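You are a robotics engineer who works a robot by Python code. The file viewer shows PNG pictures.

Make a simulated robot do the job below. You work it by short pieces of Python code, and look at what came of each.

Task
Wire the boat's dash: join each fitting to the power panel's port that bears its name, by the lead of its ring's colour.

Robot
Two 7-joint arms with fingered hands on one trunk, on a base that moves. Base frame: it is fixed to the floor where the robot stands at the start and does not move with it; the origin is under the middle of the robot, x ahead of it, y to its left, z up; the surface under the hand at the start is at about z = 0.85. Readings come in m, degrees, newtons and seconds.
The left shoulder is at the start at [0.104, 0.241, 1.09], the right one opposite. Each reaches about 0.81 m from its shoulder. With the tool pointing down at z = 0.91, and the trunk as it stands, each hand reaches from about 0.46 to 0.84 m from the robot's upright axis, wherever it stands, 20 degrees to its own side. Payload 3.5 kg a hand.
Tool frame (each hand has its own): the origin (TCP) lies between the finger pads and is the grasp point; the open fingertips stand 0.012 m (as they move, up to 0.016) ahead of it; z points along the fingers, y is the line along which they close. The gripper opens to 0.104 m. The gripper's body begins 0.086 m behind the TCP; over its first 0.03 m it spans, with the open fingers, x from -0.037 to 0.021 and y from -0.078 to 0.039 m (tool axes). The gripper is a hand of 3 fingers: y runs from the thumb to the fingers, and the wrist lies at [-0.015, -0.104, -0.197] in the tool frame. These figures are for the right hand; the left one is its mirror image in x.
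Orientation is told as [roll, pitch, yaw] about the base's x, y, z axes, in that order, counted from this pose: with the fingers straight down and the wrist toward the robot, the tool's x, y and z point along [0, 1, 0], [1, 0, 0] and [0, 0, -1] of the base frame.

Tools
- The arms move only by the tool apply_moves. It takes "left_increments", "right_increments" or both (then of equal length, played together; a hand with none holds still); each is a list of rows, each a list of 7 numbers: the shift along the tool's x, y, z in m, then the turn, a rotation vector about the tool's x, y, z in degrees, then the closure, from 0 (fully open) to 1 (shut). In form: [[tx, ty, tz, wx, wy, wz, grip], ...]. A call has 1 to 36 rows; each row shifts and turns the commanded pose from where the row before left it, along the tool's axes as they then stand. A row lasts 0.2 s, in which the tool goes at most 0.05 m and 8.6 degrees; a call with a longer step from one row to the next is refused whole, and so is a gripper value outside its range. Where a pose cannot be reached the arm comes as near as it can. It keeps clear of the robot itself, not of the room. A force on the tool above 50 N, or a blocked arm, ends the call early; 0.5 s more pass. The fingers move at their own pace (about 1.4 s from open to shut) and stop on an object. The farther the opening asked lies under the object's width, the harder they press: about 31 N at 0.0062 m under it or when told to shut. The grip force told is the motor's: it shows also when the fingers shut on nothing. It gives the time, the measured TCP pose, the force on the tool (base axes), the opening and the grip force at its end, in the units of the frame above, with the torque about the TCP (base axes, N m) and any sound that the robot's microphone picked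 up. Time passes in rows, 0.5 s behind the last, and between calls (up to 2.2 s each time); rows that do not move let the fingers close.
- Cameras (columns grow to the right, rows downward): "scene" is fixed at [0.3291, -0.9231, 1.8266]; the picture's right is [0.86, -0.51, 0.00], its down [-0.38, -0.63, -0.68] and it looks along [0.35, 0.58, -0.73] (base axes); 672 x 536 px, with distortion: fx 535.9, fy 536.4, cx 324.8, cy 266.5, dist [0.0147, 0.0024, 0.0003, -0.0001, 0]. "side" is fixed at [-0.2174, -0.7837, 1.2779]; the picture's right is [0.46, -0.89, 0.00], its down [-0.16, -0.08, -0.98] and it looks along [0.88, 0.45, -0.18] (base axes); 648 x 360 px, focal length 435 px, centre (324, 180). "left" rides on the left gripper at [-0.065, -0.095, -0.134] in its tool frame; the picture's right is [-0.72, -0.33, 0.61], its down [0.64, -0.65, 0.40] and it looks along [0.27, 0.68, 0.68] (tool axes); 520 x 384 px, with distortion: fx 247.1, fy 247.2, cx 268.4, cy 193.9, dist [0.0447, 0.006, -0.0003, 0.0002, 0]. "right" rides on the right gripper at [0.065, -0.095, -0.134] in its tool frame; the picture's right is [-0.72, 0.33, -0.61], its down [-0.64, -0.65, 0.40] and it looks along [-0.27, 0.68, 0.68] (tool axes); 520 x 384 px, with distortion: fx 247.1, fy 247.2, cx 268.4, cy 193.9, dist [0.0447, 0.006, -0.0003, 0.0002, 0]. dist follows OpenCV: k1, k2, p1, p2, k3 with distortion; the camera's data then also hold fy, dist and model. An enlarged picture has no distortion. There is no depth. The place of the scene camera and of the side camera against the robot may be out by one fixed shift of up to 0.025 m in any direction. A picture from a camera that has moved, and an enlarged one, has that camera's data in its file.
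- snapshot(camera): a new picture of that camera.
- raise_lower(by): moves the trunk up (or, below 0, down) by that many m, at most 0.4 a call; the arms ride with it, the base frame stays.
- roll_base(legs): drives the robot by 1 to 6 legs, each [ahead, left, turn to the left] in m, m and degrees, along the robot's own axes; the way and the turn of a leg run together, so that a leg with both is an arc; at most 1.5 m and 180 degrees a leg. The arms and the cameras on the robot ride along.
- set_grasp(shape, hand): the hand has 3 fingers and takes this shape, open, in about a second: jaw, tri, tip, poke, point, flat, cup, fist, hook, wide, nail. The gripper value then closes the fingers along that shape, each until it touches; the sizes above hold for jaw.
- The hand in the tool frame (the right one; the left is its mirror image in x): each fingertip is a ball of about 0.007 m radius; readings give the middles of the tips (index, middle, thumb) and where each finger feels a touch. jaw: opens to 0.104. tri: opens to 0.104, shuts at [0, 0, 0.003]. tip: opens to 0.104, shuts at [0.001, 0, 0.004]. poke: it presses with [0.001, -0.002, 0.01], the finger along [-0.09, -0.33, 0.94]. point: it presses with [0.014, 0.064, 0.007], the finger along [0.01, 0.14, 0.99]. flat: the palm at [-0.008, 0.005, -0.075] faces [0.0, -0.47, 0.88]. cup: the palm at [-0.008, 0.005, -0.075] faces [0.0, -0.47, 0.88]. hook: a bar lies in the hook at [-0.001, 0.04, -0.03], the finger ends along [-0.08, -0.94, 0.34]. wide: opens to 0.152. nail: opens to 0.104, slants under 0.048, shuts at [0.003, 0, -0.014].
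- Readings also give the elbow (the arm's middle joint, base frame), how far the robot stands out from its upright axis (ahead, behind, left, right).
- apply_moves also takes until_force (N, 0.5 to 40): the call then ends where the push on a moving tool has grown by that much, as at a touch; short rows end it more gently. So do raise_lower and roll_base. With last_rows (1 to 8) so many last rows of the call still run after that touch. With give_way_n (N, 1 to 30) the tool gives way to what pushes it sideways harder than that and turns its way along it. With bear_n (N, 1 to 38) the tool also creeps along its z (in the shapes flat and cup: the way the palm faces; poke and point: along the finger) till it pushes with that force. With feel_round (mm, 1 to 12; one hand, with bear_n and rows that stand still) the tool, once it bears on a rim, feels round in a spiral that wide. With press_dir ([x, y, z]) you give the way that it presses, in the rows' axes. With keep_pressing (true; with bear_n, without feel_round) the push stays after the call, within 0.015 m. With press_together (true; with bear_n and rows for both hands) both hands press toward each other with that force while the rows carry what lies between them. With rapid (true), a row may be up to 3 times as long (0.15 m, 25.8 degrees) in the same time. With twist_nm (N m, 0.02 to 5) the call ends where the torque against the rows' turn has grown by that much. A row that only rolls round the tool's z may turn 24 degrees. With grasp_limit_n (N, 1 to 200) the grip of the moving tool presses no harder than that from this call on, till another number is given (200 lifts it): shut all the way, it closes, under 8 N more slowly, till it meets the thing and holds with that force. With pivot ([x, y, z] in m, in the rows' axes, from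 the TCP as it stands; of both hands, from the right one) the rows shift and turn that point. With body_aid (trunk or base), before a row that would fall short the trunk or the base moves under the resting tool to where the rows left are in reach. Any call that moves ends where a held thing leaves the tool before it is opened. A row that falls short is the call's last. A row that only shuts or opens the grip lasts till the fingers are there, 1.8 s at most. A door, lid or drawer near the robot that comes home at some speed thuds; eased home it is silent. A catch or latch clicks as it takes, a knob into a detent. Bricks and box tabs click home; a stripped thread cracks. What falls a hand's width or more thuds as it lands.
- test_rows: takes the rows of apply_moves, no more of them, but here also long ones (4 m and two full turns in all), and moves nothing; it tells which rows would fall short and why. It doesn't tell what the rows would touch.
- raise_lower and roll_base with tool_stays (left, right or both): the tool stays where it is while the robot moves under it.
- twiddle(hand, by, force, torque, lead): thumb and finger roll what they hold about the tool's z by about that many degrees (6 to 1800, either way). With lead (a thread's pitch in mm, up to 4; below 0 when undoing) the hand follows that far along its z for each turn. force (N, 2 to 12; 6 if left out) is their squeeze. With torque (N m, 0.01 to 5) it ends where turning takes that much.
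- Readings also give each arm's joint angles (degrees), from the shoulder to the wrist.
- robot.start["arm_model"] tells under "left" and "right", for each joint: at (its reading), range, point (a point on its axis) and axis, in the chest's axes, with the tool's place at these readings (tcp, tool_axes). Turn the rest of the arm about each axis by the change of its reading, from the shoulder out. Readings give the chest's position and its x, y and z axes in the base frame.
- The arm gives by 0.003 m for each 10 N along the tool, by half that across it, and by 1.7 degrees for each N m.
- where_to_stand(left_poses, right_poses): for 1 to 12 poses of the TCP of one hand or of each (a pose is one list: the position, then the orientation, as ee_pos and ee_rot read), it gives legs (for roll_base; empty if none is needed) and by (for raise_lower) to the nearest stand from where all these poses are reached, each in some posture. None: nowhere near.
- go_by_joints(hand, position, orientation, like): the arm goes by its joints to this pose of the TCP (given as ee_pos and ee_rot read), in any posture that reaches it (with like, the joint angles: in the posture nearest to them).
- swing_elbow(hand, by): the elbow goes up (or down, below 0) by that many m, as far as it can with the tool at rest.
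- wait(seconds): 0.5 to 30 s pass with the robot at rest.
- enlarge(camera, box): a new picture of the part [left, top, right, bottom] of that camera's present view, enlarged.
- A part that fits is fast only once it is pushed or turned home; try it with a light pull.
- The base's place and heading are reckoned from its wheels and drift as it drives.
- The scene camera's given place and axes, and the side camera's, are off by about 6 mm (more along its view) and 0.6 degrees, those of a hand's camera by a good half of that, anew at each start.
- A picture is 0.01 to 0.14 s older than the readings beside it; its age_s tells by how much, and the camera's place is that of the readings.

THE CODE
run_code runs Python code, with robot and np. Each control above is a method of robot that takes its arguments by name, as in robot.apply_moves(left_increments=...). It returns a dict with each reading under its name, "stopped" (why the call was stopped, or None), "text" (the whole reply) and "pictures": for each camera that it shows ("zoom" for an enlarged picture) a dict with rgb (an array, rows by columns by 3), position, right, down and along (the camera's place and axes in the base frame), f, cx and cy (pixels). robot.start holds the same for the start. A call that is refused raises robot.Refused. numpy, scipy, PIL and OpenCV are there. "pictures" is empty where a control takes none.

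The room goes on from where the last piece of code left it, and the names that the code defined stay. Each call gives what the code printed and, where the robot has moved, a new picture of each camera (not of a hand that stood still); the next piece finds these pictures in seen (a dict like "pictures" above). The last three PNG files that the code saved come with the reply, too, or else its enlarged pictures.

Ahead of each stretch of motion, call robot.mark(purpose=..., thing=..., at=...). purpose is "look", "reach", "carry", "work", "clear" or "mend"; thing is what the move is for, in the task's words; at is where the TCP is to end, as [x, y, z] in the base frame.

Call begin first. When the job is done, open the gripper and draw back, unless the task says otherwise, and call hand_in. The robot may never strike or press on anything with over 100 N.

Request:
begin()

```text
The code runs in /workdir/runs/start0.
time: 0.0
left_ee_pos: [0.5597, 0.0947, 1.295]
left_ee_rot: [0.0, 0.0, 0.0]
left_wrist_force: [0.0, -0.1, 0.1]
left_torque: [0.01, -0.02, -0.02]
left_opening: 0.1036
left_grip_force: 0.1
left_shape: jaw
left_fingertips: [[-0.0061, 0.058, 0.0032], [0.0117, 0.0587, 0.0038], [-0.0005, -0.0592, 0.0023]]
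left_joint angles: [138.0, 5.4, -53.3, 49.8, 62.6, -115.2, 37.4]
left_elbow: [0.3415, 0.2463, 1.2736]
right_ee_pos: [0.4732, -0.3387, 1.384]
right_ee_rot: [-0.1, 0.1, 0.0]
right_wrist_force: [1.0, -0.1, -0.3]
right_torque: [0.01, -0.01, -0.02]
right_opening: 0.1037
right_grip_force: 0.0
right_shape: jaw
right_fingertips: [[0.0062, 0.0573, 0.0029], [-0.0112, 0.0585, 0.0039], [-0.0002, -0.0596, 0.0025]]
right_joint angles: [164.1, 28.3, -86.9, 35.2, -89.5, 115.2, -172.5]
right_elbow: [0.2424, -0.3577, 1.3358]
trunk travel left (down, up): [-0.188, 0.566]
robot x, y, heading: [0.0006, 0.0008, 0.2]
stands out: [0.635, 0.24, 0.324, 0.423]
chest position: [0.084, 0.0003, 1.0942]
chest axes: [[0.9723, 0.0, -0.2338], [0.0, 1.0, 0.0], [0.2338, 0.0, 0.9723]]
at 0 s; pictures: scene, right, left, side
```

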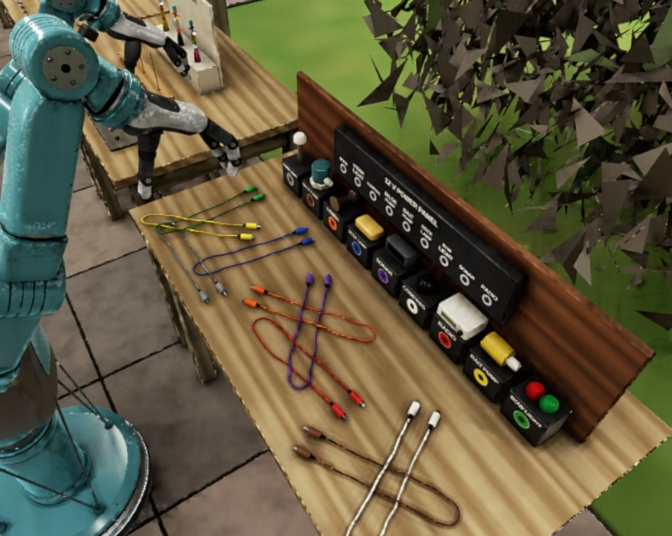

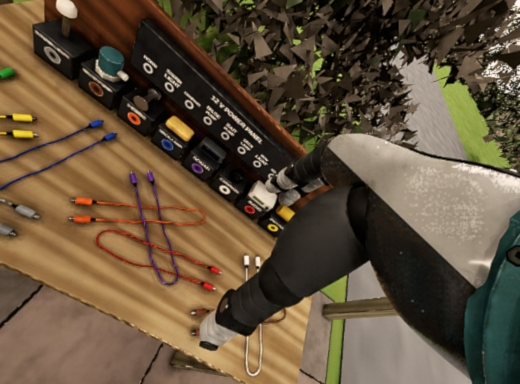

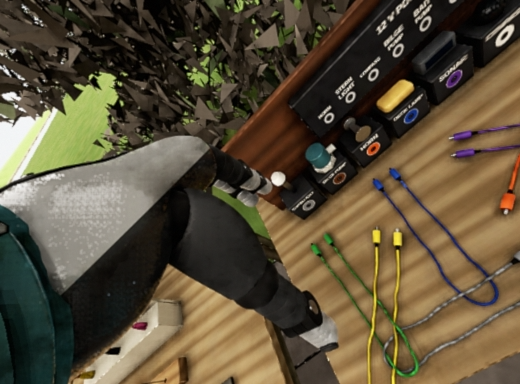

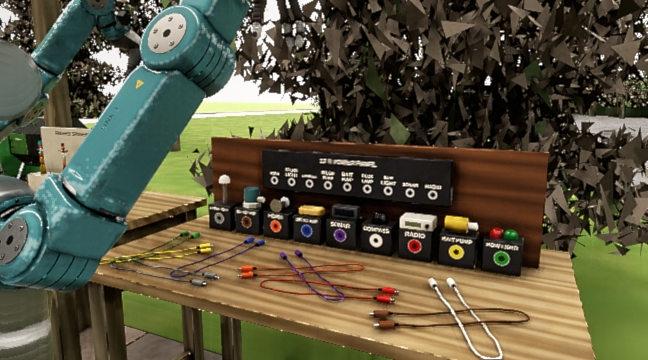

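```python
import os, json
print(robot.start.keys())
print({k:(v if k!='pictures' else None) for k,v in robot.start.items() if k not in('text',)})
for c,p in robot.start['pictures'].items():
    print(c,{k:(v if k!='rgb' else v.shape) for k,v in p.items()})
r=robot.enlarge(camera='side',box=[200,130,380,270])
r=robot.enlarge(camera='side',box=[360,130,560,290])
r=robot.enlarge(camera='scene',box=[270,110,450,290])
print(r['text'])
print(os.listdir('.'))
```

```text
dict_keys(['stopped', 'text', 'time', 'left_ee_pos', 'left_ee_rot', 'left_wrist_force', 'left_torque', 'left_opening', 'left_grip_force', 'left_shape', 'left_fingertips', 'left_joint angles', 'left_elbow', 'right_ee_pos', 'right_ee_rot', 'right_wrist_force', 'right_torque', 'right_opening', 'right_grip_force', 'right_shape', 'right_fingertips', 'right_joint angles', 'right_elbow', 'trunk travel left (down, up)', 'robot x, y, heading', 'stands out', 'chest position', 'chest axes', 'pictures', 'arm_model'])
{'stopped': None, 'time': 0.0, 'left_ee_pos': [0.5597, 0.0947, 1.295], 'left_ee_rot': [0.0, 0.0, 0.0], 'left_wrist_force': [0.0, -0.1, 0.1], 'left_torque': [0.01, -0.02, -0.02], 'left_opening': 0.1036, 'left_grip_force': 0.1, 'left_shape': 'jaw', 'left_fingertips': [[-0.0061, 0.058, 0.0032], [0.0117, 0.0587, 0.0038], [-0.0005, -0.0592, 0.0023]], 'left_joint angles': [138.0, 5.4, -53.3, 49.8, 62.6, -115.2, 37.4], 'left_elbow': [0.3415, 0.2463, 1.2736], 'right_ee_pos': [0.4732, -0.3387, 1.384], 'right_ee_rot': [-0.1, 0.1, 0.0], 'right_wrist_force': [1.0, -0.1, -0.3], 'right_torque': [0.01, -0.01, -0.02], 'right_opening': 0.1037, 'right_grip_force': 0.0, 'right_shape': 'jaw', 'right_fingertips': [[0.0062, 0.0573, 0.0029], [-0.0112, 0.0585, 0.0039], [-0.0002, -0.0596, 0.0025]], 'right_joint angles': [164.1, 28.3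, -86.9, 35.2, -89.5, 115.2, -172.5], 'right_elbow': [0.2424, -0.3577, 1.3358], 'trunk travel left (down, up)': [-0.188, 0.566], 'robot x, y, heading': [0.0006, 0.0008, 0.2], 'stands out': [0.635, 0.24, 0.324, 0.423], 'chest position': [0.084, 0.0003, 1.0942], 'chest axes': [[0.9723, 0.0, -0.2338], [0.0, 1.0, 0.0], [0.2338, 0.0, 0.9723]], 'pictures': None, 'arm_model': {'left': {'at': [138.01, 5.36, -53.32, 49.8, 62.61, -115.17, 37.38], 'range': [[-66.0, 170.0], [-23.0, 147.0], [-147.0, 147.0], [2.0, 144.0], [-164.0, 164.0], [-115.0, 115.0], [-172.0, 172.0]], 'point': [[0.02, 0.1735, 0.0], [0.02, 0.2405, 0.0], [0.0803, 0.249, 0.067], [0.2096, 0.2457, 0.2363], [0.243, 0.2136, 0.3176], [0.2674, 0.1096, 0.4739], [0.3099, 0.1096, 0.4389]], 'axis': [[0.0, -1.0, 0.0], [-0.7432, 0.0, 0.669], [-0.6661, -0.0934, -0.74], [0.6334, -0.5948, -0.4951], [-0.129, 0.5496, -0.8254], [-0.3861, -0.7945, -0.4687], [-0.7718, 0.0, 0.6358]], 'slides': [False, False, False, False, False, False, False], 'tcp': [0.4151, 0.0945, 0.3065], 'tool_axes': [[0.0001, 1.0, 0.0001], [0.9723, -0.0001, 0.2337], [0.2337, 0.0001, -0.9723]]}, 'right': {'at': [164.1, 28.33, -86.94, 35.2, -89.47, 115.16, -172.46], 'range': [[-66.0, 170.0], [-23.0, 147.0], [-147.0, 147.0], [2.0, 144.0], [-164.0, 164.0], [-115.0, 115.0], [-172.0, 172.0]], 'point': [[0.02, -0.1735, 0.0], [0.02, -0.2405, 0.0], [0.0418, -0.2835, 0.0766], [0.095, -0.3584, 0.2688], [0.1187, -0.3763, 0.3576], [0.1645, -0.3538, 0.5399], [0.207, -0.3538, 0.5049]], 'axis': [[0.0, -1.0, 0.0], [0.9618, 0.0, -0.2739], [0.2411, -0.4746, 0.8465], [-0.9673, -0.0471, 0.2491], [0.2422, 0.1189, 0.9629], [-0.0839, 0.9913, -0.1013], [0.7719, 0.0003, -0.6357]], 'slides': [False, False, False, False, False, False, False], 'tcp': [0.3122, -0.3386, 0.3725], 'tool_axes': [[-0.0004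, 1.0, 0.0], [0.9723, 0.0004, 0.2339], [0.2339, 0.0001, -0.9723]]}}}
scene {'position': array([ 0.3291, -0.9231,  1.8266]), 'right': array([ 0.8592, -0.5117,  0.    ]), 'down': array([-0.3754, -0.6303, -0.6795]), 'along': array([ 0.3477,  0.5839, -0.7336]), 'f': 535.9, 'cx': 324.8, 'cy': 266.5, 'fy': 536.4, 'dist': array([ 0.0147,  0.0024,  0.0003, -0.0001,  0.    ]), 'model': 'radial', 'age_s': 0.029, 'rgb': (536, 672, 3)}
right {'position': array([ 0.379 , -0.274 ,  1.5171]), 'right': array([ 0.3265, -0.7184,  0.6142]), 'down': array([-0.6523, -0.6416, -0.4037]), 'along': array([ 0.6841, -0.2688, -0.6781]), 'f': 247.1, 'cx': 268.4, 'cy': 193.9, 'fy': 247.2, 'dist': array([ 0.0447,  0.006 , -0.0003,  0.0002,  0.    ]), 'model': 'radial', 'age_s': 0.046, 'rgb': (384, 520, 3)}
left {'position': array([0.4649, 0.03  , 1.4303]), 'right': array([-0.3254, -0.7196, -0.6133]), 'down': array([-0.6529,  0.6403, -0.4049]), 'along': array([ 0.684 ,  0.2687, -0.6782]), 'f': 247.1, 'cx': 268.4, 'cy': 193.9, 'fy': 247.2, 'dist': array([ 0.0447,  0.006 , -0.0003,  0.0002,  0.    ]), 'model': 'radial', 'age_s': 0.047, 'rgb': (384, 520, 3)}
side {'position': array([-0.2174, -0.7837,  1.2779]), 'right': array([ 0.4559, -0.8901,  0.    ]), 'down': array([-0.1592, -0.0816, -0.9839]), 'along': array([ 0.8757,  0.4485, -0.1789]), 'f': 435.3, 'cx': 324.0, 'cy': 180.0, 'age_s': 0.024, 'rgb': (360, 648, 3)}
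2.99 times; it has an f, cx and cy of its own
['now.json', '.link', '.new', '.mark', '.shown', 'printed.txt', 'pics']
at 0 s; pictures: 002_zoom.png, 003_zoom.png, 004_zoom.png
```

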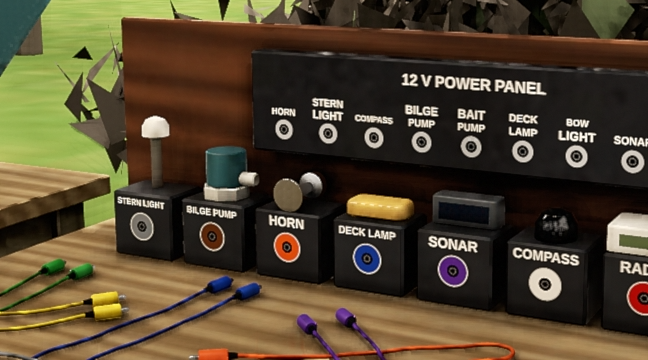

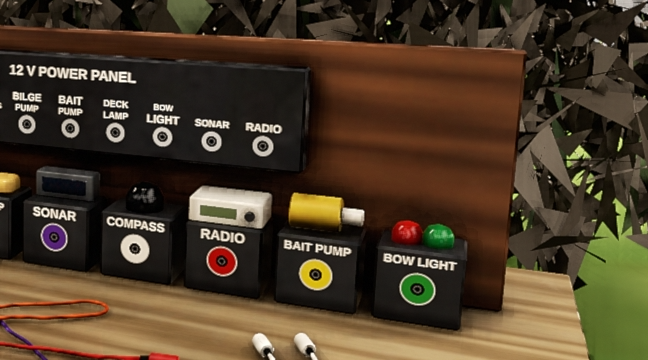

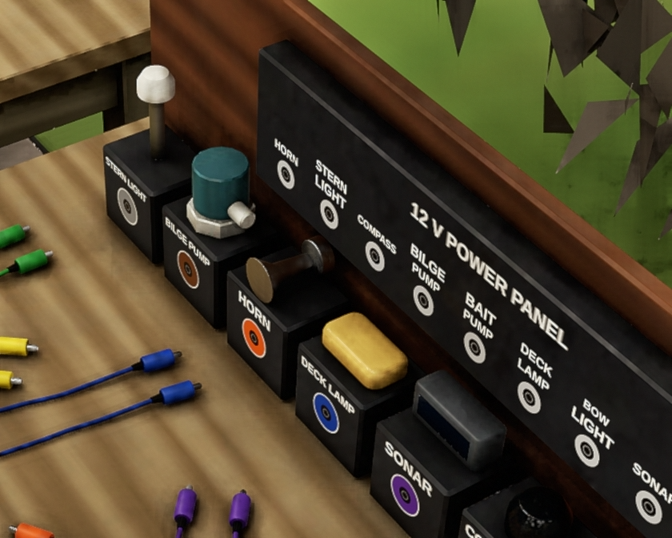

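```python
import cv2
from PIL import Image
Z={}
def zoom(cam,box,name=None):
    r=robot.enlarge(camera=cam,box=[int(b) for b in box])
    p=r['pictures']['zoom']
    if name: Z[name]=p
    return p
p=zoom('scene',[130,170,330,330],'sc_l')
print({k:(v if k!='rgb' else v.shape) for k,v in p.items()})
p=zoom('scene',[230,260,410,430],'sc_m')
p=zoom('scene',[280,390,480,536],'sc_r')
```

```text
{'position': array([ 0.3291, -0.9231,  1.8266]), 'right': array([ 0.8592, -0.5117,  0.    ]), 'down': array([-0.3754, -0.6303, -0.6795]), 'along': array([ 0.3477,  0.5839, -0.7336]), 'f': 1802.6, 'cx': 654.1, 'cy': 324.2, 'age_s': 0.029, 'rgb': (538, 672, 3)}
at 0 s; pictures: 005_zoom.png, 006_zoom.png, 007_zoom.png
```

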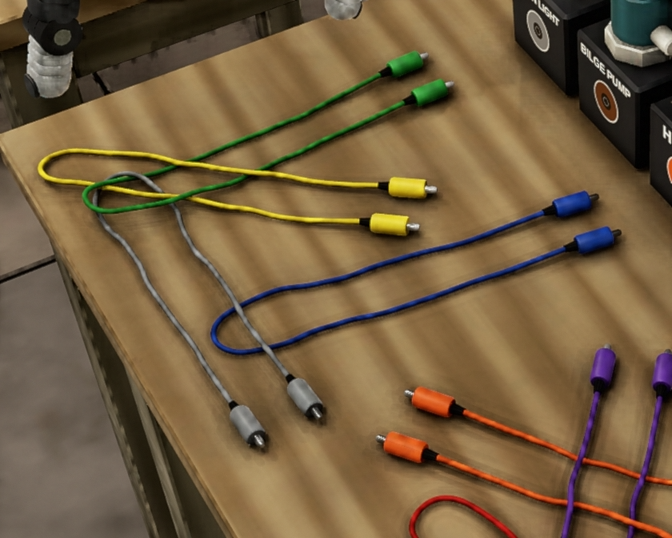

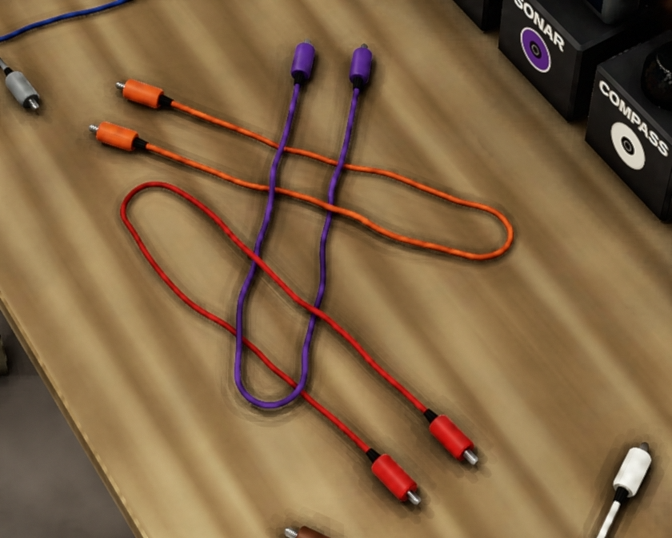

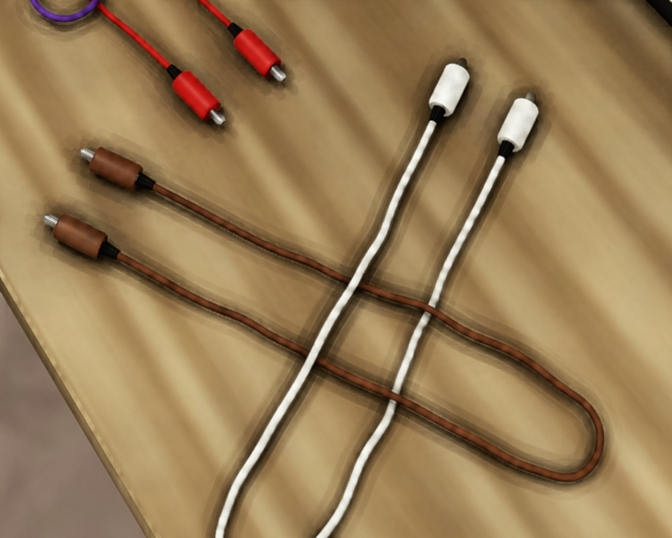

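```python
p=zoom('scene',[135,200,235,280],'sc_x1')
p=zoom('scene',[250,290,350,400],'sc_x2')
p=zoom('left',[340,240,520,384],'l_x')
```

```text
at 0 s; pictures: 008_zoom.png, 009_zoom.png, 010_zoom.png
```

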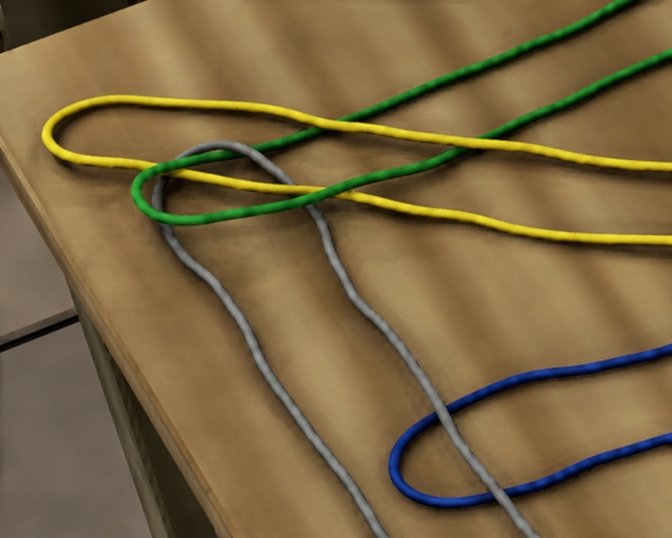

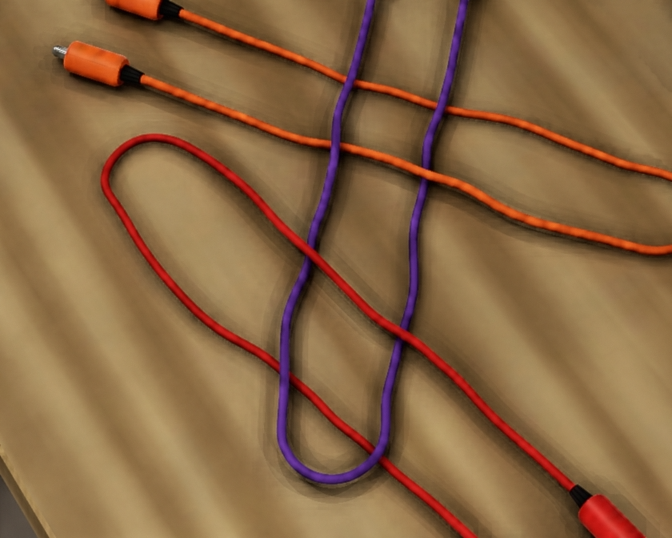

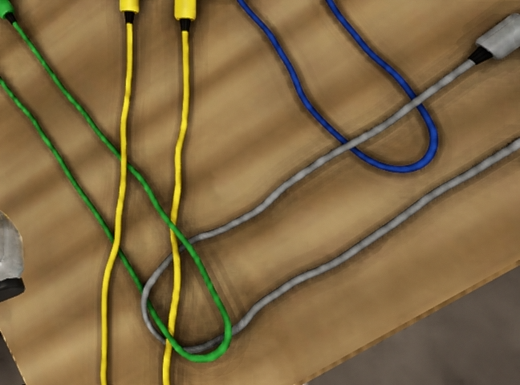

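```python
p=zoom('right',[20,10,220,200],'r_a')
p=zoom('right',[130,90,320,260],'r_b')
p=zoom('left',[260,0,520,230],'l_a')
```

```text
at 0 s; pictures: 011_zoom.png, 012_zoom.png, 013_zoom.png
```

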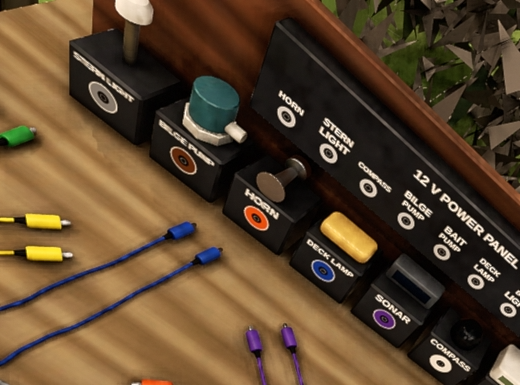

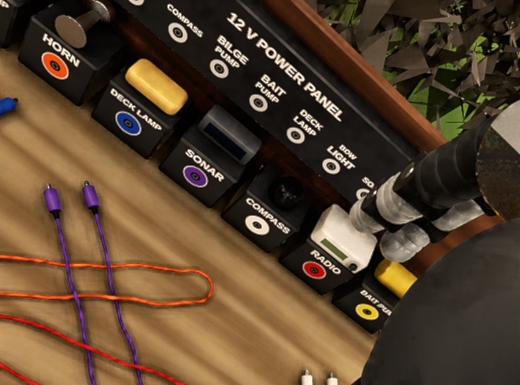

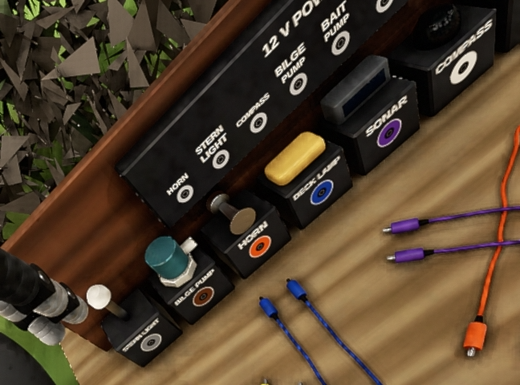

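```python
from scipy.spatial.transform import Rotation as Rot
from scipy.optimize import least_squares
np.set_printoptions(precision=4,suppress=True,linewidth=160)
def camR(p):
    R=np.array([p['right'],p['down'],p['along']],float)
    U,_,Vt=np.linalg.svd(R); return U@Vt
def camK(p):
    return np.array([[p['f'],0,p['cx']],[0,p.get('fy',p['f']),p['cy']],[0,0,1.]])
def norm_uv(p,u,v):
    d=p.get('dist',None)
    if d is None: return np.array([(u-p['cx'])/p['f'],(v-p['cy'])/p.get('fy',p['f'])])
    return cv2.undistortPoints(np.array([[[u,v]]],float),camK(p),np.array(d,float))[0,0]
def ray(p,u,v):
    x,y=norm_uv(p,u,v); d=camR(p).T@np.array([x,y,1.]); return np.array(p['position'],float),d/np.linalg.norm(d)
def proj(p,X):
    X=np.atleast_2d(np.array(X,float)); Xc=(X-p['position'])@camR(p).T
    d=p.get('dist',None)
    uv,_=cv2.projectPoints(Xc,np.zeros(3),np.zeros(3),camK(p),None if d is None else np.array(d,float))
    return uv[:,0,:].squeeze()
def tri(obs):
    A=np.zeros((3,3));b=np.zeros(3);rs=[]
    for p,u,v in obs:
        o,d=ray(p,u,v);M=np.eye(3)-np.outer(d,d);A+=M;b+=M@o;rs.append((o,M))
    X=np.linalg.solve(A,b)
    return X,[float(np.linalg.norm(M@(X-o))) for o,M in rs]
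def onz(p,u,v,z):
    o,d=ray(p,u,v);return o+d*(z-o[2])/d[2]
S=robot.start['pictures']
FN=['grey','brown','orange','blue','purple','white','red','yellow','green']
PN=['orange','grey','white','brown','yellow','blue','green','purple','red']
f_sc=[(291,179),(310,200),(333,222),(357,248),(383,275),(413,306),(445,339),(481,377),(521,420)]
f_sd=[(219,218),(246,222),(274,226),(306,230),(340,235),(376,240),(414,246),(456,252),(501,258)]
p_sc=[(343,168),(357,182),(373,196),(389,211),(406,226),(424,243),(444,261),(465,279),(487,299)]
p_sd=[(274,180),(291,182),(309,184),(328,186),(347,187),(367,189),(388,191),(410,193),(433,194)]
F0={};P0={}
for n,a,b in zip(FN,f_sc,f_sd):
    X,e=tri([(S['scene'],*a),(S['side'],*b)]);F0[n]=X;print('F',n,X,np.round(e,4))
for n,a,b in zip(PN,p_sc,p_sd):
    X,e=tri([(S['scene'],*a),(S['side'],*b)]);P0[n]=X;print('P',n,X,np.round(e,4))
for n in FN:
    print(n,[np.round(proj(S[c],F0[n])) for c in('left','right')],[np.round(proj(S[c],P0[n])) for c in('left','right')])
```

```text
F grey [0.8577 0.1519 0.8982] [0.0024 0.0024]
F brown [0.8582 0.0441 0.8991] [0.0012 0.0012]
F orange [ 0.8674 -0.057   0.8964] [0.0025 0.0025]
F blue [ 0.8673 -0.1701  0.8995] [0.0021 0.0021]
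F purple [ 0.8708 -0.2778  0.8997] [0.0001 0.0001]
F white [ 0.8751 -0.3861  0.8994] [0.0005 0.0005]
F red [ 0.8803 -0.4908  0.8972] [0.0003 0.0003]
F yellow [ 0.8827 -0.599   0.8976] [0.0008 0.0008]
F green [ 0.883  -0.7064  0.8995] [0.0006 0.0006]
P orange [ 0.9109 -0.0305  1.032 ] [0.0016 0.0016]
P grey [ 0.9113 -0.0926  1.0309] [0.0015 0.0015]
P white [ 0.9162 -0.1533  1.0292] [0.0013 0.0013]
P brown [ 0.9177 -0.2159  1.0289] [0.0003 0.0003]
P yellow [ 0.9192 -0.277   1.0311] [0.0003 0.0003]
P blue [ 0.9206 -0.3386  1.0307] [0.0001 0.0001]
P green [ 0.9238 -0.4003  1.0301] [0.0003 0.0003]
P purple [ 0.9281 -0.4609  1.0299] [0.0007 0.0007]
P red [ 0.9276 -0.5236  1.0334] [0.0008 0.0008]
grey [array([310., 208.]), array([51., 56.])] [array([355.,  98.]), array([169.,  90.])]
brown [array([342., 181.]), array([95., 91.])] [array([404.,  50.]), array([208., 124.])]
orange [array([374., 152.]), array([132., 119.])] [array([332., 119.]), array([148.,  70.])]
blue [array([415., 118.]), array([167., 147.])] [array([465.,  -8.]), array([242., 154.])]
purple [array([460.,  80.]), array([198., 171.])] [array([538., -80.]), array([273., 180.])]
white [array([513.,  35.]), array([225., 193.])] [array([378.,  76.]), array([189., 107.])]
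red [array([574., -16.]), array([250., 213.])] [array([ 589., -130.]), array([288., 193.])]
yellow [array([657., -84.]), array([273., 232.])] [array([433.,  23.]), array([226., 139.])]
green [array([ 774., -179.]), array([295., 250.])] [array([500., -42.]), array([258., 168.])]
at 0 s; pictures: none, as the robot has not moved
```

```python
SZ={'scene':(672,536),'side':(648,360),'left':(520,384),'right':(520,384)}
def zoom_at(cam,uv,k=6):
    W,H=SZ[cam];w=W/k;h=H/k
    l=min(max(uv[0]-w/2,0),W-w);t=min(max(uv[1]-h/2,0),H-h)
    return zoom(cam,[round(l),round(t),round(l+w),round(t+h)])
def ring_fit(p,X,rad,dbg=None):
    # outer outline of the bright ring on the black face, near X
    uv=proj(p,X); dist=np.linalg.norm(np.array(X)-p['position']); rp=p['f']*rad/dist
    g=p['rgb'].astype(np.float32).max(2)
    H,W=g.shape; m=int(rp*2.2)+25
    x0,y0=int(max(uv[0]-m,0)),int(max(uv[1]-m,0));x1,y1=int(min(uv[0]+m,W)),int(min(uv[1]+m,H))
    if x1-x0<10 or y1-y0<10: return None
    k=4
    sub=cv2.resize(g[y0:y1,x0:x1],None,fx=k,fy=k,interpolation=cv2.INTER_CUBIC)
    best=None
    for th in (110,90,130,75):
        cs,_=cv2.findContours((sub>th).astype(np.uint8),cv2.RETR_LIST,cv2.CHAIN_APPROX_NONE)
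        for c in cs:
            if len(c)<40: continue
            (cx,cy),(a,b),an=cv2.fitEllipse(c)
            if not(0.8*rp<max(a,b)/2/k<1.25*rp): continue
            pts=c[:,0,:]-[cx,cy];t=np.radians(an)
            q=pts@np.array([[np.cos(t),-np.sin(t)],[np.sin(t),np.cos(t)]])
            e=np.std(np.hypot(q[:,0]/(a/2),q[:,1]/(b/2)))
            if e>0.03: continue
            cc=np.array([(cx+.5)/k+x0,(cy+.5)/k+y0]);d=np.linalg.norm(cc-uv)
            if best is None or d<best[0]-rp*0.5 or (abs(d-best[0])<=rp*0.5 and max(a,b)/2/k>best[2]*1.05): best=(d,cc,max(a,b)/2/k,min(a,b)/2/k,e)
        if best: break
    if best is None: return None
    return dict(uv=best[1],rad=best[2]*dist/p['f'],ratio=best[3]/best[2],e=best[4])
OBS=[];tiles=[]
for cam in('scene','side','left','right'):
    row=[]
    for kind,D,rad in(('F',F0,0.0195),('P',P0,0.0115)):
        for n,X in D.items():
            uv=proj(S[cam],X)
            if not(5<uv[0]<SZ[cam][0]-5 and 5<uv[1]<SZ[cam][1]-5): continue
            p=zoom_at(cam,uv)
            f=ring_fit(p,X,rad)
            c=proj(p,X) if f is None else f['uv']
            im=p['rgb'].copy()
            if f is not None:
                OBS.append((cam,kind,n,norm_uv(p,*f['uv'])))
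                cv2.drawMarker(im,(int(c[0]),int(c[1])),(255,0,255),cv2.MARKER_CROSS,8,1)
            print(cam,kind,n,None if f is None else (np.round(f['uv']-proj(p,X),1),round(f['rad'],4),round(f['ratio'],2),round(f['e'],3)))
            t=cv2.getRectSubPix(im,(140,140),(float(c[0]),float(c[1])));tiles.append(t)
while len(tiles)%9: tiles.append(np.zeros_like(tiles[0]))
Image.fromarray(np.vstack([np.hstack(tiles[i:i+9]) for i in range(0,len(tiles),9)])).save('tiles.png')
```

```text
scene F grey (array([-0.8,  4.9]), np.float64(0.0186), 0.38, np.float64(0.005))
scene F brown (array([4.9, 3.4]), np.float64(0.0182), 0.4, np.float64(0.004))
scene F orange (array([ 1.1, 11.3]), np.float64(0.0182), 0.42, np.float64(0.004))
scene F blue (array([1.1, 5.2]), np.float64(0.018), 0.44, np.float64(0.004))
scene F purple (array([0. , 4.5]), np.float64(0.018), 0.46, np.float64(0.003))
scene F white (array([-3.8,  1.9]), np.float64(0.0184), 0.47, np.float64(0.003))
scene F red (array([-3.1,  4.2]), np.float64(0.019), 0.48, np.float64(0.003))
scene F yellow (array([-3.2,  0. ]), np.float64(0.02), 0.48, np.float64(0.003))
scene F green (array([ 1.3, -4. ]), np.float64(0.0215), 0.47, np.float64(0.003))
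scene P orange (array([4.1, 6.2]), np.float64(0.0123), 0.46, np.float64(0.005))
scene P grey (array([6.6, 1.6]), np.float64(0.0122), 0.48, np.float64(0.005))
scene P white (array([2.1, 1.4]), np.float64(0.0122), 0.5, np.float64(0.005))
scene P brown (array([ 1.4, -1.3]), np.float64(0.0121), 0.51, np.float64(0.005))
scene P yellow (array([2.4, 3. ]), np.float64(0.0121), 0.53, np.float64(0.005))
scene P blue (array([3.3, 0.8]), np.float64(0.0122), 0.55, np.float64(0.004))
scene P green (array([ 0.1, -0.1]), np.float64(0.0123), 0.56, np.float64(0.004))
scene P purple (array([-3.7,  3.2]), np.float64(0.0125), 0.57, np.float64(0.004))
scene P red (array([-3.2,  3.9]), np.float64(0.0127), 0.58, np.float64(0.004))
side F grey (array([-2.3, -1.9]), np.float64(0.0188), 0.78, np.float64(0.004))
side F brown (array([ 1.4, -1.2]), np.float64(0.0185), 0.8, np.float64(0.004))
side F orange (array([ 5.9, -1.5]), np.float64(0.0185), 0.83, np.float64(0.003))
side F blue (array([1.1, 1.7]), np.float64(0.0183), 0.85, np.float64(0.003))
side F purple (array([1. , 2.6]), np.float64(0.0184), 0.87, np.float64(0.004))
side F white (array([-1. ,  2.8]), np.float64(0.0187), 0.89, np.float64(0.003))
side F red (array([4.3, 0.9]), np.float64(0.0194), 0.9, np.float64(0.003))
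side F yellow (array([3.9, 1.3]), np.float64(0.0203), 0.89, np.float64(0.003))
side F green (array([5. , 3.9]), np.float64(0.0216), 0.87, np.float64(0.003))
side P orange (array([0.3, 0.2]), np.float64(0.0122), 0.84, np.float64(0.007))
side P grey (array([ 1.4, -2.1]), np.float64(0.0121), 0.86, np.float64(0.006))
side P white (array([ 0.5, -4. ]), np.float64(0.0122), 0.88, np.float64(0.005))
side P brown (array([-0.6, -4.6]), np.float64(0.0121), 0.9, np.float64(0.005))
side P yellow (array([1. , 0.1]), np.float64(0.0121), 0.91, np.float64(0.005))
side P blue (array([ 1.7, -0.6]), np.float64(0.0122), 0.93, np.float64(0.004))
side P green (array([ 0.8, -1.2]), np.float64(0.0123), 0.94, np.float64(0.005))
side P purple (array([ 1.7, -0.1]), np.float64(0.0125), 0.95, np.float64(0.005))
side P red (array([0.8, 6.7]), np.float64(0.0128), 0.95, np.float64(0.004))
left F grey (array([ -5.9, -15.1]), np.float64(0.0181), 0.6, np.float64(0.003))
left F brown (array([-14.9, -16.6]), np.float64(0.019), 0.6, np.float64(0.003))
left F orange (array([ -2.6, -20.7]), np.float64(0.0212), 0.56, np.float64(0.003))
left F blue (array([-24.7,  -9.4]), np.float64(0.0243), 0.52, np.float64(0.003))
left F purple None
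left F white None
left P orange (array([-17.9,  -4.5]), np.float64(0.0135), 0.7, np.float64(0.004))
left P grey None
left P white (array([-27.7,  -4.7]), np.float64(0.0092), 0.61, np.float64(0.005))
left P brown (array([-36.6,  -0.9]), np.float64(0.0104), 0.56, np.float64(0.006))
left P yellow (array([-41.2,   5.9]), np.float64(0.0118), 0.52, np.float64(0.006))
right F grey None
right F brown None
right F orange (array([10.9, -3.3]), np.float64(0.0243), 0.54, np.float64(0.003))
right F blue (array([  1.5, -15. ]), np.float64(0.0212), 0.58, np.float64(0.003))
right F purple (array([ -1.2, -18.2]), np.float64(0.0193), 0.61, np.float64(0.003))
right F white (array([ -4.9, -21.2]), np.float64(0.0183), 0.62, np.float64(0.004))
right F red (array([ -1.9, -19.7]), np.float64(0.0179), 0.61, np.float64(0.004))
right F yellow (array([ -3.8, -23.6]), np.float64(0.0181), 0.58, np.float64(0.004))
right F green None
right P orange (array([  0.3, -10.7]), np.float64(0.0097), 0.59, np.float64(0.007))
right P grey None
right P white None
right P brown (array([ -2.9, -21.3]), np.float64(0.0136), 0.7, np.float64(0.004))
right P yellow (array([ -4.8, -19.9]), np.float64(0.0128), 0.72, np.float64(0.004))
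right P blue (array([ -5.1, -22.5]), np.float64(0.0123), 0.74, np.float64(0.005))
right P green (array([ -6.5, -23.5]), np.float64(0.0121), 0.74, np.float64(0.005))
right P purple None
right P red None
at 0 s; pictures: tiles.png
```

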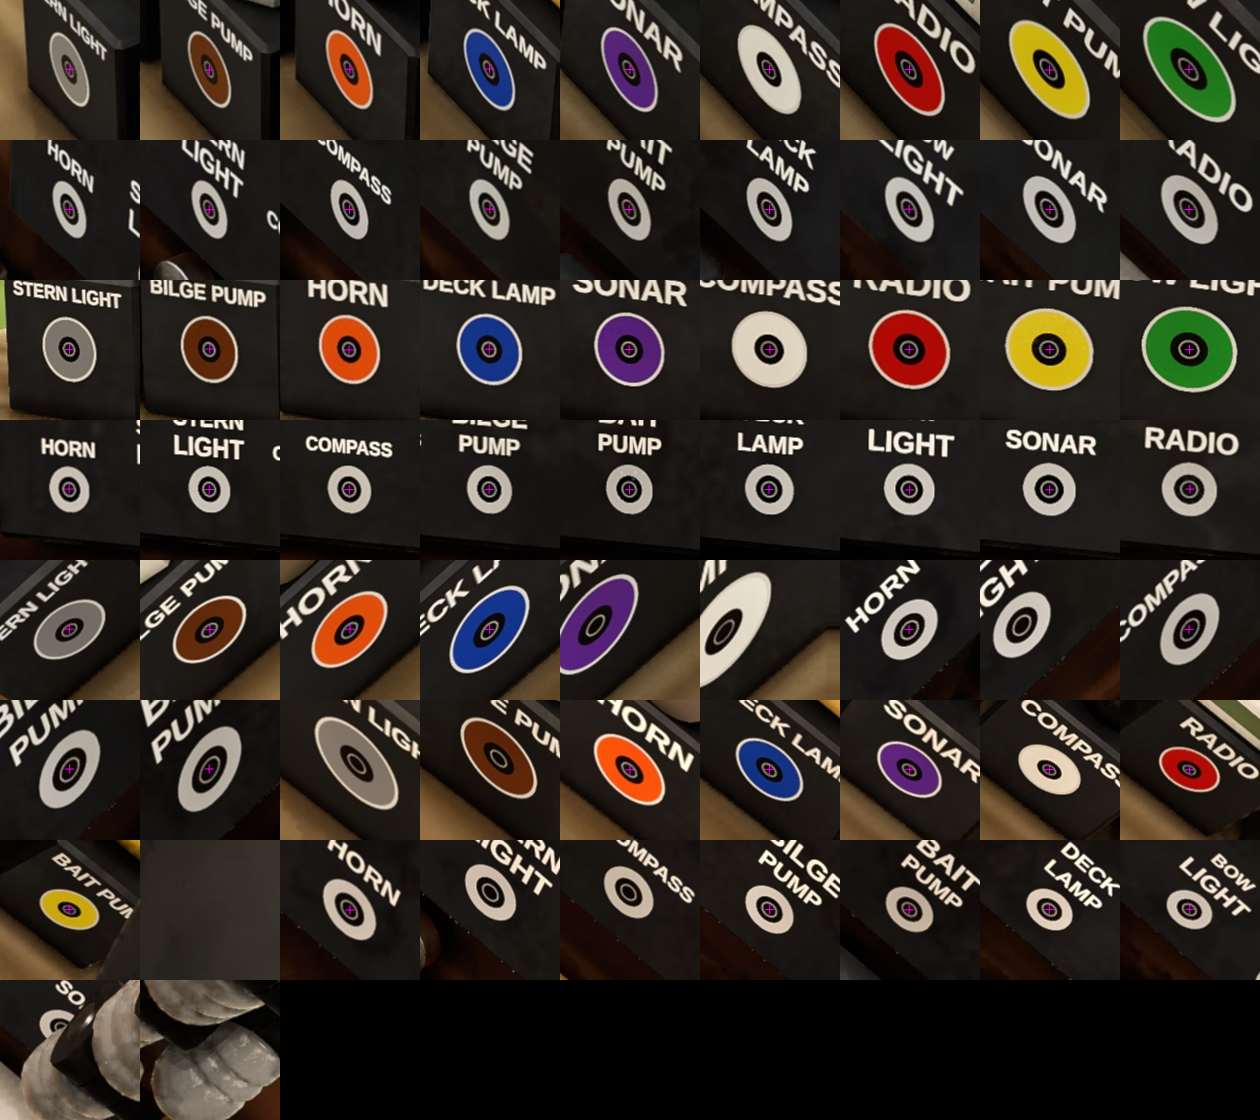

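```python
from scipy.ndimage import map_coordinates
YAW0=np.radians(1.9)
def ring_fit2(p,X,rad,yaw=None,search=0.012):
    yaw=YAW0 if yaw is None else yaw
    u=np.array([-np.sin(yaw),np.cos(yaw),0]);w=np.array([0,0,1.]);X=np.array(X,float)
    if (X-p['position'])@camR(p)[2]<0.03: return None
    g=p['rgb'].astype(np.float32).max(2);H,W=g.shape
    # rectify the face plane
    res=0.0002;n=int((rad+search+0.004)/res);a=np.arange(-n,n+1)*res
    A,B=np.meshgrid(a,a);P=X+A.reshape(-1,1)*u+B.reshape(-1,1)*w
    Xc=(P-p['position'])@camR(p).T;xn=Xc[:,0]/Xc[:,2];yn=Xc[:,1]/Xc[:,2]
    if p.get('dist') is not None:
        d=p['dist'];r2=xn**2+yn**2;k=1+d[0]*r2+d[1]*r2**2
        xn,yn=xn*k+2*d[2]*xn*yn+d[3]*(r2+2*xn**2),yn*k+d[2]*(r2+2*yn**2)+2*d[3]*xn*yn
    U=xn*p['f']+p['cx'];V=yn*p.get('fy',p['f'])+p['cy']
    im=map_coordinates(g,[V-.5,U-.5],order=1,cval=0).reshape(A.shape).astype(np.float32)
    rr=rad/res;m=int(rr+12);yy,xx=np.mgrid[-m:m+1,-m:m+1];r=np.hypot(xx,yy)
    T1=((r<rr-1)&(r>rr-7)).astype(np.float32);T2=((r>rr+3)&(r<rr+10)).astype(np.float32)
    T=T1/T1.sum()-T2/T2.sum();C=cv2.filter2D(im,-1,T,borderType=cv2.BORDER_CONSTANT)
    C[np.hypot(A,B)>search]=-1e3
    j,i=np.unravel_index(C.argmax(),C.shape);c=np.array([i,j],float)
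    if C.max()<30: return None
    th=np.linspace(0,2*np.pi,120,endpoint=False)
    for it in range(2):
        rs=np.arange(rr*0.9-2,rr*1.1+2,0.25)
        pr=map_coordinates(im,[c[1]+np.outer(np.sin(th),rs),c[0]+np.outer(np.cos(th),rs)],order=1)
        from scipy.ndimage import gaussian_filter1d
        dg=-gaussian_filter1d(pr,4,axis=1,order=1);k=dg.argmax(1);st=dg.max(1)
        ok=(st>0.35*np.percentile(st,70))&(k>0)&(k<len(rs)-1)
        re=rs[k]
        if ok.sum()<60: return None
        M=np.c_[np.ones(120),np.cos(th),np.sin(th),np.cos(2*th),np.sin(2*th)]
        for _ in range(4):
            co=np.linalg.lstsq(M[ok],re[ok],rcond=None)[0];e=re-M@co
            ok=ok&(np.abs(e)<max(0.6,2.5*np.std(e[ok])))
        c=c+co[1:3]
    if ok.sum()<75: return None
    Xh=X+(c[0]-n)*res*u+(c[1]-n)*res*w
    return dict(uv=proj(p,Xh),X=Xh,rad=co[0]*res,n=int(ok.sum()),e=float(np.std(e[ok])*res),ell=np.hypot(co[3],co[4])*res)
RAD={'F':0.0181,'P':0.0121}
OBS=[]
for cam in('scene','side','left','right'):
    for kind,D in(('F',F0),('P',P0)):
        for n,X in D.items():
            uv=proj(S[cam],X)
            if not(5<uv[0]<SZ[cam][0]-5 and 5<uv[1]<SZ[cam][1]-5): continue
            p=zoom_at(cam,uv)
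            f=ring_fit2(p,X,RAD[kind],search=0.016)
            if f is None: print(cam,kind,n,None);continue
            OBS.append((cam,kind,n,norm_uv(p,*f['uv'])))
            print(cam,kind,n,f['X']-X,round(f['rad'],4),f['n'],round(f['e'],5),round(f['ell'],5))
Image.fromarray(np.zeros((8,8,3),np.uint8)).save('x.png')
```

```text
scene F grey [-0.      0.0012 -0.0037] 0.0184 109 0.0001 0.00038
scene F brown [ 0.0001 -0.004   0.0008] 0.0182 115 0.0001 0.00032
scene F orange [ 0.     -0.0008 -0.006 ] 0.0183 110 8e-05 0.00022
scene F blue [ 0.     -0.0008 -0.0024] 0.0182 110 5e-05 0.00022
scene F purple [ 0.     -0.0002 -0.0025] 0.0181 119 7e-05 0.00023
scene F white [-0.0001  0.0018 -0.0031] 0.0182 112 4e-05 0.00017
scene F red [-0.      0.0009 -0.0037] 0.0181 117 5e-05 0.00014
scene F yellow [-0.      0.0012 -0.0017] 0.0181 117 4e-05 0.00014
scene F green [-0.      0.0005  0.002 ] 0.0179 119 4e-05 0.00013
scene P orange [ 0.0001 -0.003  -0.0012] 0.0121 114 7e-05 0.00015
scene P grey [ 0.0001 -0.0043  0.002 ] 0.0121 115 7e-05 0.00014
scene P white [ 0.     -0.0012  0.0001] 0.0121 112 5e-05 0.00014
scene P brown [ 0.     -0.0007  0.0011] 0.0121 116 6e-05 0.0001
scene P yellow [ 0.     -0.0014 -0.0005] 0.0121 117 4e-05 0.00011
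scene P blue [ 0.0001 -0.0016  0.0008] 0.0121 118 4e-05 0.0001
scene P green [-0.  0. -0.] 0.0121 118 4e-05 0.0001
scene P purple [-0.      0.0011 -0.0027] 0.0121 120 4e-05 9e-05
scene P red [-0.      0.0007 -0.0027] 0.012 118 3e-05 0.0001
side F grey [-0.0001  0.0016  0.0008] 0.0182 116 7e-05 3e-05
side F brown [ 0.     -0.0008  0.0007] 0.0181 111 5e-05 4e-05
side F orange [ 0.0001 -0.0035  0.0012] 0.0182 113 5e-05 3e-05
side F blue [ 0.     -0.0005 -0.0008] 0.0181 118 6e-05 4e-05
side F purple [ 0.     -0.0005 -0.0013] 0.0181 116 5e-05 2e-05
side F white [-0.      0.0006 -0.0015] 0.0182 113 4e-05 3e-05
side F red [ 0.0001 -0.0018 -0.0002] 0.0181 117 4e-05 2e-05
side F yellow [ 0.     -0.0015 -0.0004] 0.0181 116 4e-05 2e-05
side F green [ 0.0001 -0.0019 -0.0014] 0.018 116 3e-05 2e-05
side P orange [ 0.     -0.0001 -0.0001] 0.0122 109 7e-05 2e-05
side P grey [ 0.     -0.0008  0.0011] 0.0122 118 7e-05 4e-05
side P white [ 0.     -0.0003  0.0021] 0.0122 113 5e-05 2e-05
side P brown [-0.      0.0004  0.0023] 0.0122 115 5e-05 2e-05
side P yellow [ 0.     -0.0005 -0.    ] 0.0122 110 4e-05 2e-05
side P blue [ 0.     -0.0008  0.0004] 0.0121 116 5e-05 2e-05
side P green [ 0.     -0.0003  0.0006] 0.0122 111 5e-05 2e-05
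side P purple [ 0.     -0.0007  0.0001] 0.0122 113 5e-05 2e-05
side P red [ 0.     -0.0004 -0.003 ] 0.0121 115 4e-05 2e-05
left F grey [ 0.0001 -0.0039  0.0108] 0.0175 120 7e-05 3e-05
left F brown [ 0.     -0.0001  0.0151] 0.0173 118 6e-05 5e-05
left F orange [ 0.0001 -0.0033  0.0113] 0.0175 117 5e-05 5e-05
left F blue [-0.0002  0.0074  0.0144] 0.0173 120 4e-05 4e-05
left F purple None
left F white None
left P orange [-0.0001  0.0042  0.0076] 0.0117 120 4e-05 2e-05
left P grey [-0.0002  0.0073  0.0106] 0.0116 120 4e-05 2e-05
left P white [-0.0003  0.0076  0.0104] 0.0117 119 4e-05 1e-05
left P brown [-0.0004  0.0111  0.0116] 0.0116 119 4e-05 2e-05
left P yellow [-0.0004  0.0132  0.0104] 0.0116 119 4e-05 2e-05
right F grey [ 0.0001 -0.0029  0.0059] 0.0177 119 4e-05 0.00012
right F brown [ 0.0001 -0.0028  0.01  ] 0.0176 120 5e-05 0.00011
right F orange [ 0.0001 -0.0039  0.0066] 0.0178 119 5e-05 0.0001
right F blue [-0.0001  0.0029  0.0095] 0.0176 120 7e-05 0.00011
right F purple [-0.0002  0.0062  0.0104] 0.0176 115 7e-05 8e-05
right F white [-0.0003  0.0104  0.011 ] 0.0175 118 9e-05 0.00013
right F red [-0.0003  0.0105  0.0121] 0.0175 117 9e-05 7e-05
right F yellow None
right F green None
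right P orange [-0.      0.0013  0.0044] 0.0118 120 4e-05 5e-05
right P grey [-0.0001  0.0026  0.0076] 0.0118 120 4e-05 7e-05
right P white [-0.0001  0.0039  0.0073] 0.0118 120 5e-05 6e-05
right P brown [-0.0002  0.0064  0.0085] 0.0118 118 4e-05 6e-05
right P yellow [-0.0002  0.0075  0.0072] 0.0118 119 5e-05 4e-05
right P blue [-0.0003  0.0094  0.0086] 0.0117 117 5e-05 5e-05
right P green [-0.0004  0.0112  0.0087] 0.0118 118 6e-05 4e-05
right P purple None
right P red None
at 0 s; pictures: x.png
```

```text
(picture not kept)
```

```python
keys=[('F',n) for n in FN]+[('P',n) for n in PN]
cams=['scene','side','left','right']
def unpack(x):
    C={c:(x[6*i:6*i+3],x[6*i+3:6*i+6]) for i,c in enumerate(cams)}
    sh=x[24:27];P={k:x[27+3*i:30+3*i] for i,k in enumerate(keys)}
    return C,sh,P
def res(x,reg=0.002):
    C,sh,P=unpack(x);r=[]
    for cam,kind,n,xy in OBS:
        dt,dr=C[cam];R=Rot.from_rotvec(dr).as_matrix()@camR(S[cam])
        pos=S[cam]['position']+dt+(sh if cam in('scene','side') else 0)
        Xc=R@(P[(kind,n)]-pos);r+=list((Xc[:2]/Xc[2]-xy)*S[cam]['f']/0.06)
    for c in cams:
        k=1 if c in('scene','side') else .55
        r+=list(C[c][0]/(0.005*k))+list(C[c][1]/np.radians(0.45*k))
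    r+=list(sh/0.013)
    zf=np.array([P[('F',n)][2] for n in FN]);zp=np.array([P[('P',n)][2] for n in PN])
    r+=list((zf-zf.mean())/0.0003)+list((zp-zp.mean())/0.0003)
    return np.array(r)
x0=np.r_[np.zeros(27),np.concatenate([(F0 if k=='F' else P0)[n] for k,n in keys])]
sol=least_squares(res,x0);C,sh,P=unpack(sol.x)
print('cost',sol.cost,len(OBS),'shift',sh)
for c in cams: print(c,C[c][0],np.degrees(C[c][1]))
cov=np.linalg.inv(sol.jac.T@sol.jac);sd=np.sqrt(np.diag(cov))
for i,k in enumerate(keys): print(k,P[k],sd[27+3*i:30+3*i])
for kind,N in(('F',FN),('P',PN)):
    A=np.array([P[(kind,n)] for n in N]);i=np.arange(9);co=np.polyfit(i,A,1)
    print(kind,'step',co[0],np.linalg.norm(co[0]),'yaw',np.degrees(np.arctan2(co[0][0],-co[0][1])),'mid',A.mean(0));print((A-np.outer(i,co[0])-co[1]).T*1000)
```

```text
cost 4.1381827280457015 59 shift [ 0.0104  0.001  -0.0025]
scene [-0.0031 -0.0015  0.002 ] [-0.0412 -0.139   0.322 ]
side [ 0.0046  0.0017 -0.0024] [0.1422 0.1003 0.169 ]
left [-0.0007  0.0012 -0.0004] [ 0.2362  0.1426 -0.1991]
right [ 0.0002 -0.0013  0.0005] [ 0.1437  0.0244 -0.1336]
('F', 'grey') [0.8696 0.1568 0.89  ] [0.0042 0.0033 0.0047]
('F', 'brown') [0.8738 0.0492 0.89  ] [0.0042 0.0028 0.0046]
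('F', 'orange') [ 0.8779 -0.0584  0.89  ] [0.0042 0.0025 0.0046]
('F', 'blue') [ 0.882 -0.166  0.89 ] [0.0042 0.0024 0.0046]
('F', 'purple') [ 0.886  -0.2737  0.89  ] [0.0042 0.0025 0.0046]
('F', 'white') [ 0.8902 -0.3813  0.89  ] [0.0042 0.0028 0.0046]
('F', 'red') [ 0.8942 -0.4889  0.89  ] [0.0043 0.0033 0.0046]
('F', 'yellow') [ 0.8984 -0.5964  0.89  ] [0.0043 0.0039 0.0046]
('F', 'green') [ 0.9026 -0.7041  0.89  ] [0.0044 0.0045 0.0046]
('P', 'orange') [ 0.9266 -0.0246  1.0225] [0.0044 0.0026 0.0039]
('P', 'grey') [ 0.9289 -0.0864  1.0226] [0.0044 0.0024 0.0039]
('P', 'white') [ 0.9312 -0.1482  1.0226] [0.0044 0.0024 0.0039]
('P', 'brown') [ 0.9336 -0.21    1.0225] [0.0044 0.0024 0.0039]
('P', 'yellow') [ 0.9359 -0.2718  1.0226] [0.0044 0.0025 0.0039]
('P', 'blue') [ 0.9383 -0.3335  1.0226] [0.0044 0.0027 0.0039]
('P', 'green') [ 0.9406 -0.3953  1.0226] [0.0044 0.0029 0.0039]
('P', 'purple') [ 0.943  -0.4571  1.0226] [0.0044 0.0032 0.0039]
('P', 'red') [ 0.9455 -0.5188  1.0226] [0.0045 0.0035 0.0039]
F step [ 0.0041 -0.1076  0.    ] 0.10768891964309256 yaw 2.188902221791878 mid [ 0.8861 -0.2736  0.89  ]
[[-0.0262  0.0475  0.0281  0.016  -0.047  -0.0139 -0.0834  0.026   0.0531]
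 [ 0.0126  0.0051  0.0109 -0.0053 -0.0234 -0.0173 -0.0297  0.0301  0.0171]
 [-0.0025  0.003  -0.0164  0.0193  0.0059 -0.0068  0.0052 -0.0121  0.0045]]
P step [ 0.0023 -0.0618  0.    ] 0.061824423273311196 yaw 2.1753524823884223 mid [ 0.936  -0.2717  1.0226]
[[ 0.0665 -0.0021 -0.0316 -0.0057 -0.0177 -0.0306 -0.052  -0.0332  0.1063]
 [ 0.03    0.0207 -0.0119 -0.0233 -0.0375 -0.0071 -0.0141  0.0026  0.0407]
 [-0.0538  0.0168  0.044  -0.013   0.0238  0.0044  0.0025  0.0011 -0.0256]]
at 0 s; pictures: none, as the robot has not moved
```

```python
PORT={k:P[k].copy() for k in keys}
FIX={c:(C[c][0]+sh,Rot.from_rotvec(C[c][1]).as_matrix()) for c in('scene','side')}
# hand cameras: corrections held in the camera's own axes
HC={}
for c in('left','right'):
    R=camR(S[c]);HC[c]=(R@C[c][0],Rot.from_rotvec(C[c][1]).as_matrix())
def cor(p,cam):
    q=dict(p);R=camR(p)
    if cam in FIX: dt,dR=FIX[cam];q['position']=p['position']+dt
    else: dt,dR=HC[cam];q['position']=p['position']+R.T@dt
    R=dR@R;q['right'],q['down'],q['along']=R;q['cam']=cam;return q
SC={c:cor(S[c],c) for c in cams}
rough={'green':[(250,189),(258,198)],'yellow':[(251,226),(246,237)],'blue':[(300,231),(307,241)],'grey':[(221,288),(204,296)],
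'orange':[(259,289),(251,302)],'purple':[(310,279),(327,280)],'red':[(357,398),(339,411)],'brown':[(313,432),(303,452)],'white':[(414,408),(434,419)]}
PL0={n:[onz(SC['scene'],*uv,0.858) for uv in v] for n,v in rough.items()}
for n in PL0: print(n,PL0[n])
def crop(cam,X,half=0.045,out=330,k=6):
    base=SC[cam] if cam in FIX else cor(robot.snapshot(camera=cam)['pictures'][cam],cam)
    uv=proj(base,X)
    if not(0<uv[0]<SZ[cam][0] and 0<uv[1]<SZ[cam][1]): return None,np.zeros((out,out,3),np.uint8)
    p=cor(zoom_at(cam,uv,k),cam)
    c=proj(p,X);z=(np.array(X)-p['position'])@camR(p)[2];h=half*p['f']/z;s=out/(2*h)
    M=np.array([[s,0,out/2-s*c[0]+(s-1)/2],[0,s,out/2-s*c[1]+(s-1)/2]])
    q=dict(p);q['rgb']=cv2.warpAffine(p['rgb'],M,(out,out),flags=cv2.INTER_CUBIC)
    q['f']=p['f']*s;q['cx']=(p['cx']-c[0])*s+out/2;q['cy']=(p['cy']-c[1])*s+out/2
    return q,q['rgb']
rows=[];CR={}
for n in('yellow','orange','white'):
    row=[]
    for cam in cams:
        q,im=crop(cam,np.mean(PL0[n],0),0.05);CR[(n,cam)]=q;row.append(im)
    rows.append(np.hstack(row))
Image.fromarray(np.vstack(rows)).save('plugs.png')
```

```text
green [array([0.7681, 0.2117, 0.858 ]), array([0.7705, 0.1647, 0.858 ])]
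yellow [array([0.7045, 0.0706, 0.858 ]), array([0.6754, 0.0392, 0.858 ])]
blue [array([ 0.8071, -0.0116,  0.858 ]), array([ 0.8047, -0.0535,  0.858 ])]
grey [array([ 0.5508, -0.0891,  0.858 ]), array([ 0.5069, -0.0919,  0.858 ])]
orange [array([ 0.6271, -0.1374,  0.858 ]), array([ 0.5938, -0.1638,  0.858 ])]
purple [array([ 0.7469, -0.171 ,  0.858 ]), array([ 0.7806, -0.1945,  0.858 ])]
red [array([ 0.6712, -0.4957,  0.858 ]), array([ 0.6251, -0.5015,  0.858 ])]
brown [array([ 0.5593, -0.5135,  0.858 ]), array([ 0.5237, -0.5382,  0.858 ])]
white [array([ 0.7565, -0.5712,  0.858 ]), array([ 0.7759, -0.6097,  0.858 ])]
at 0 s; pictures: plugs.png
```

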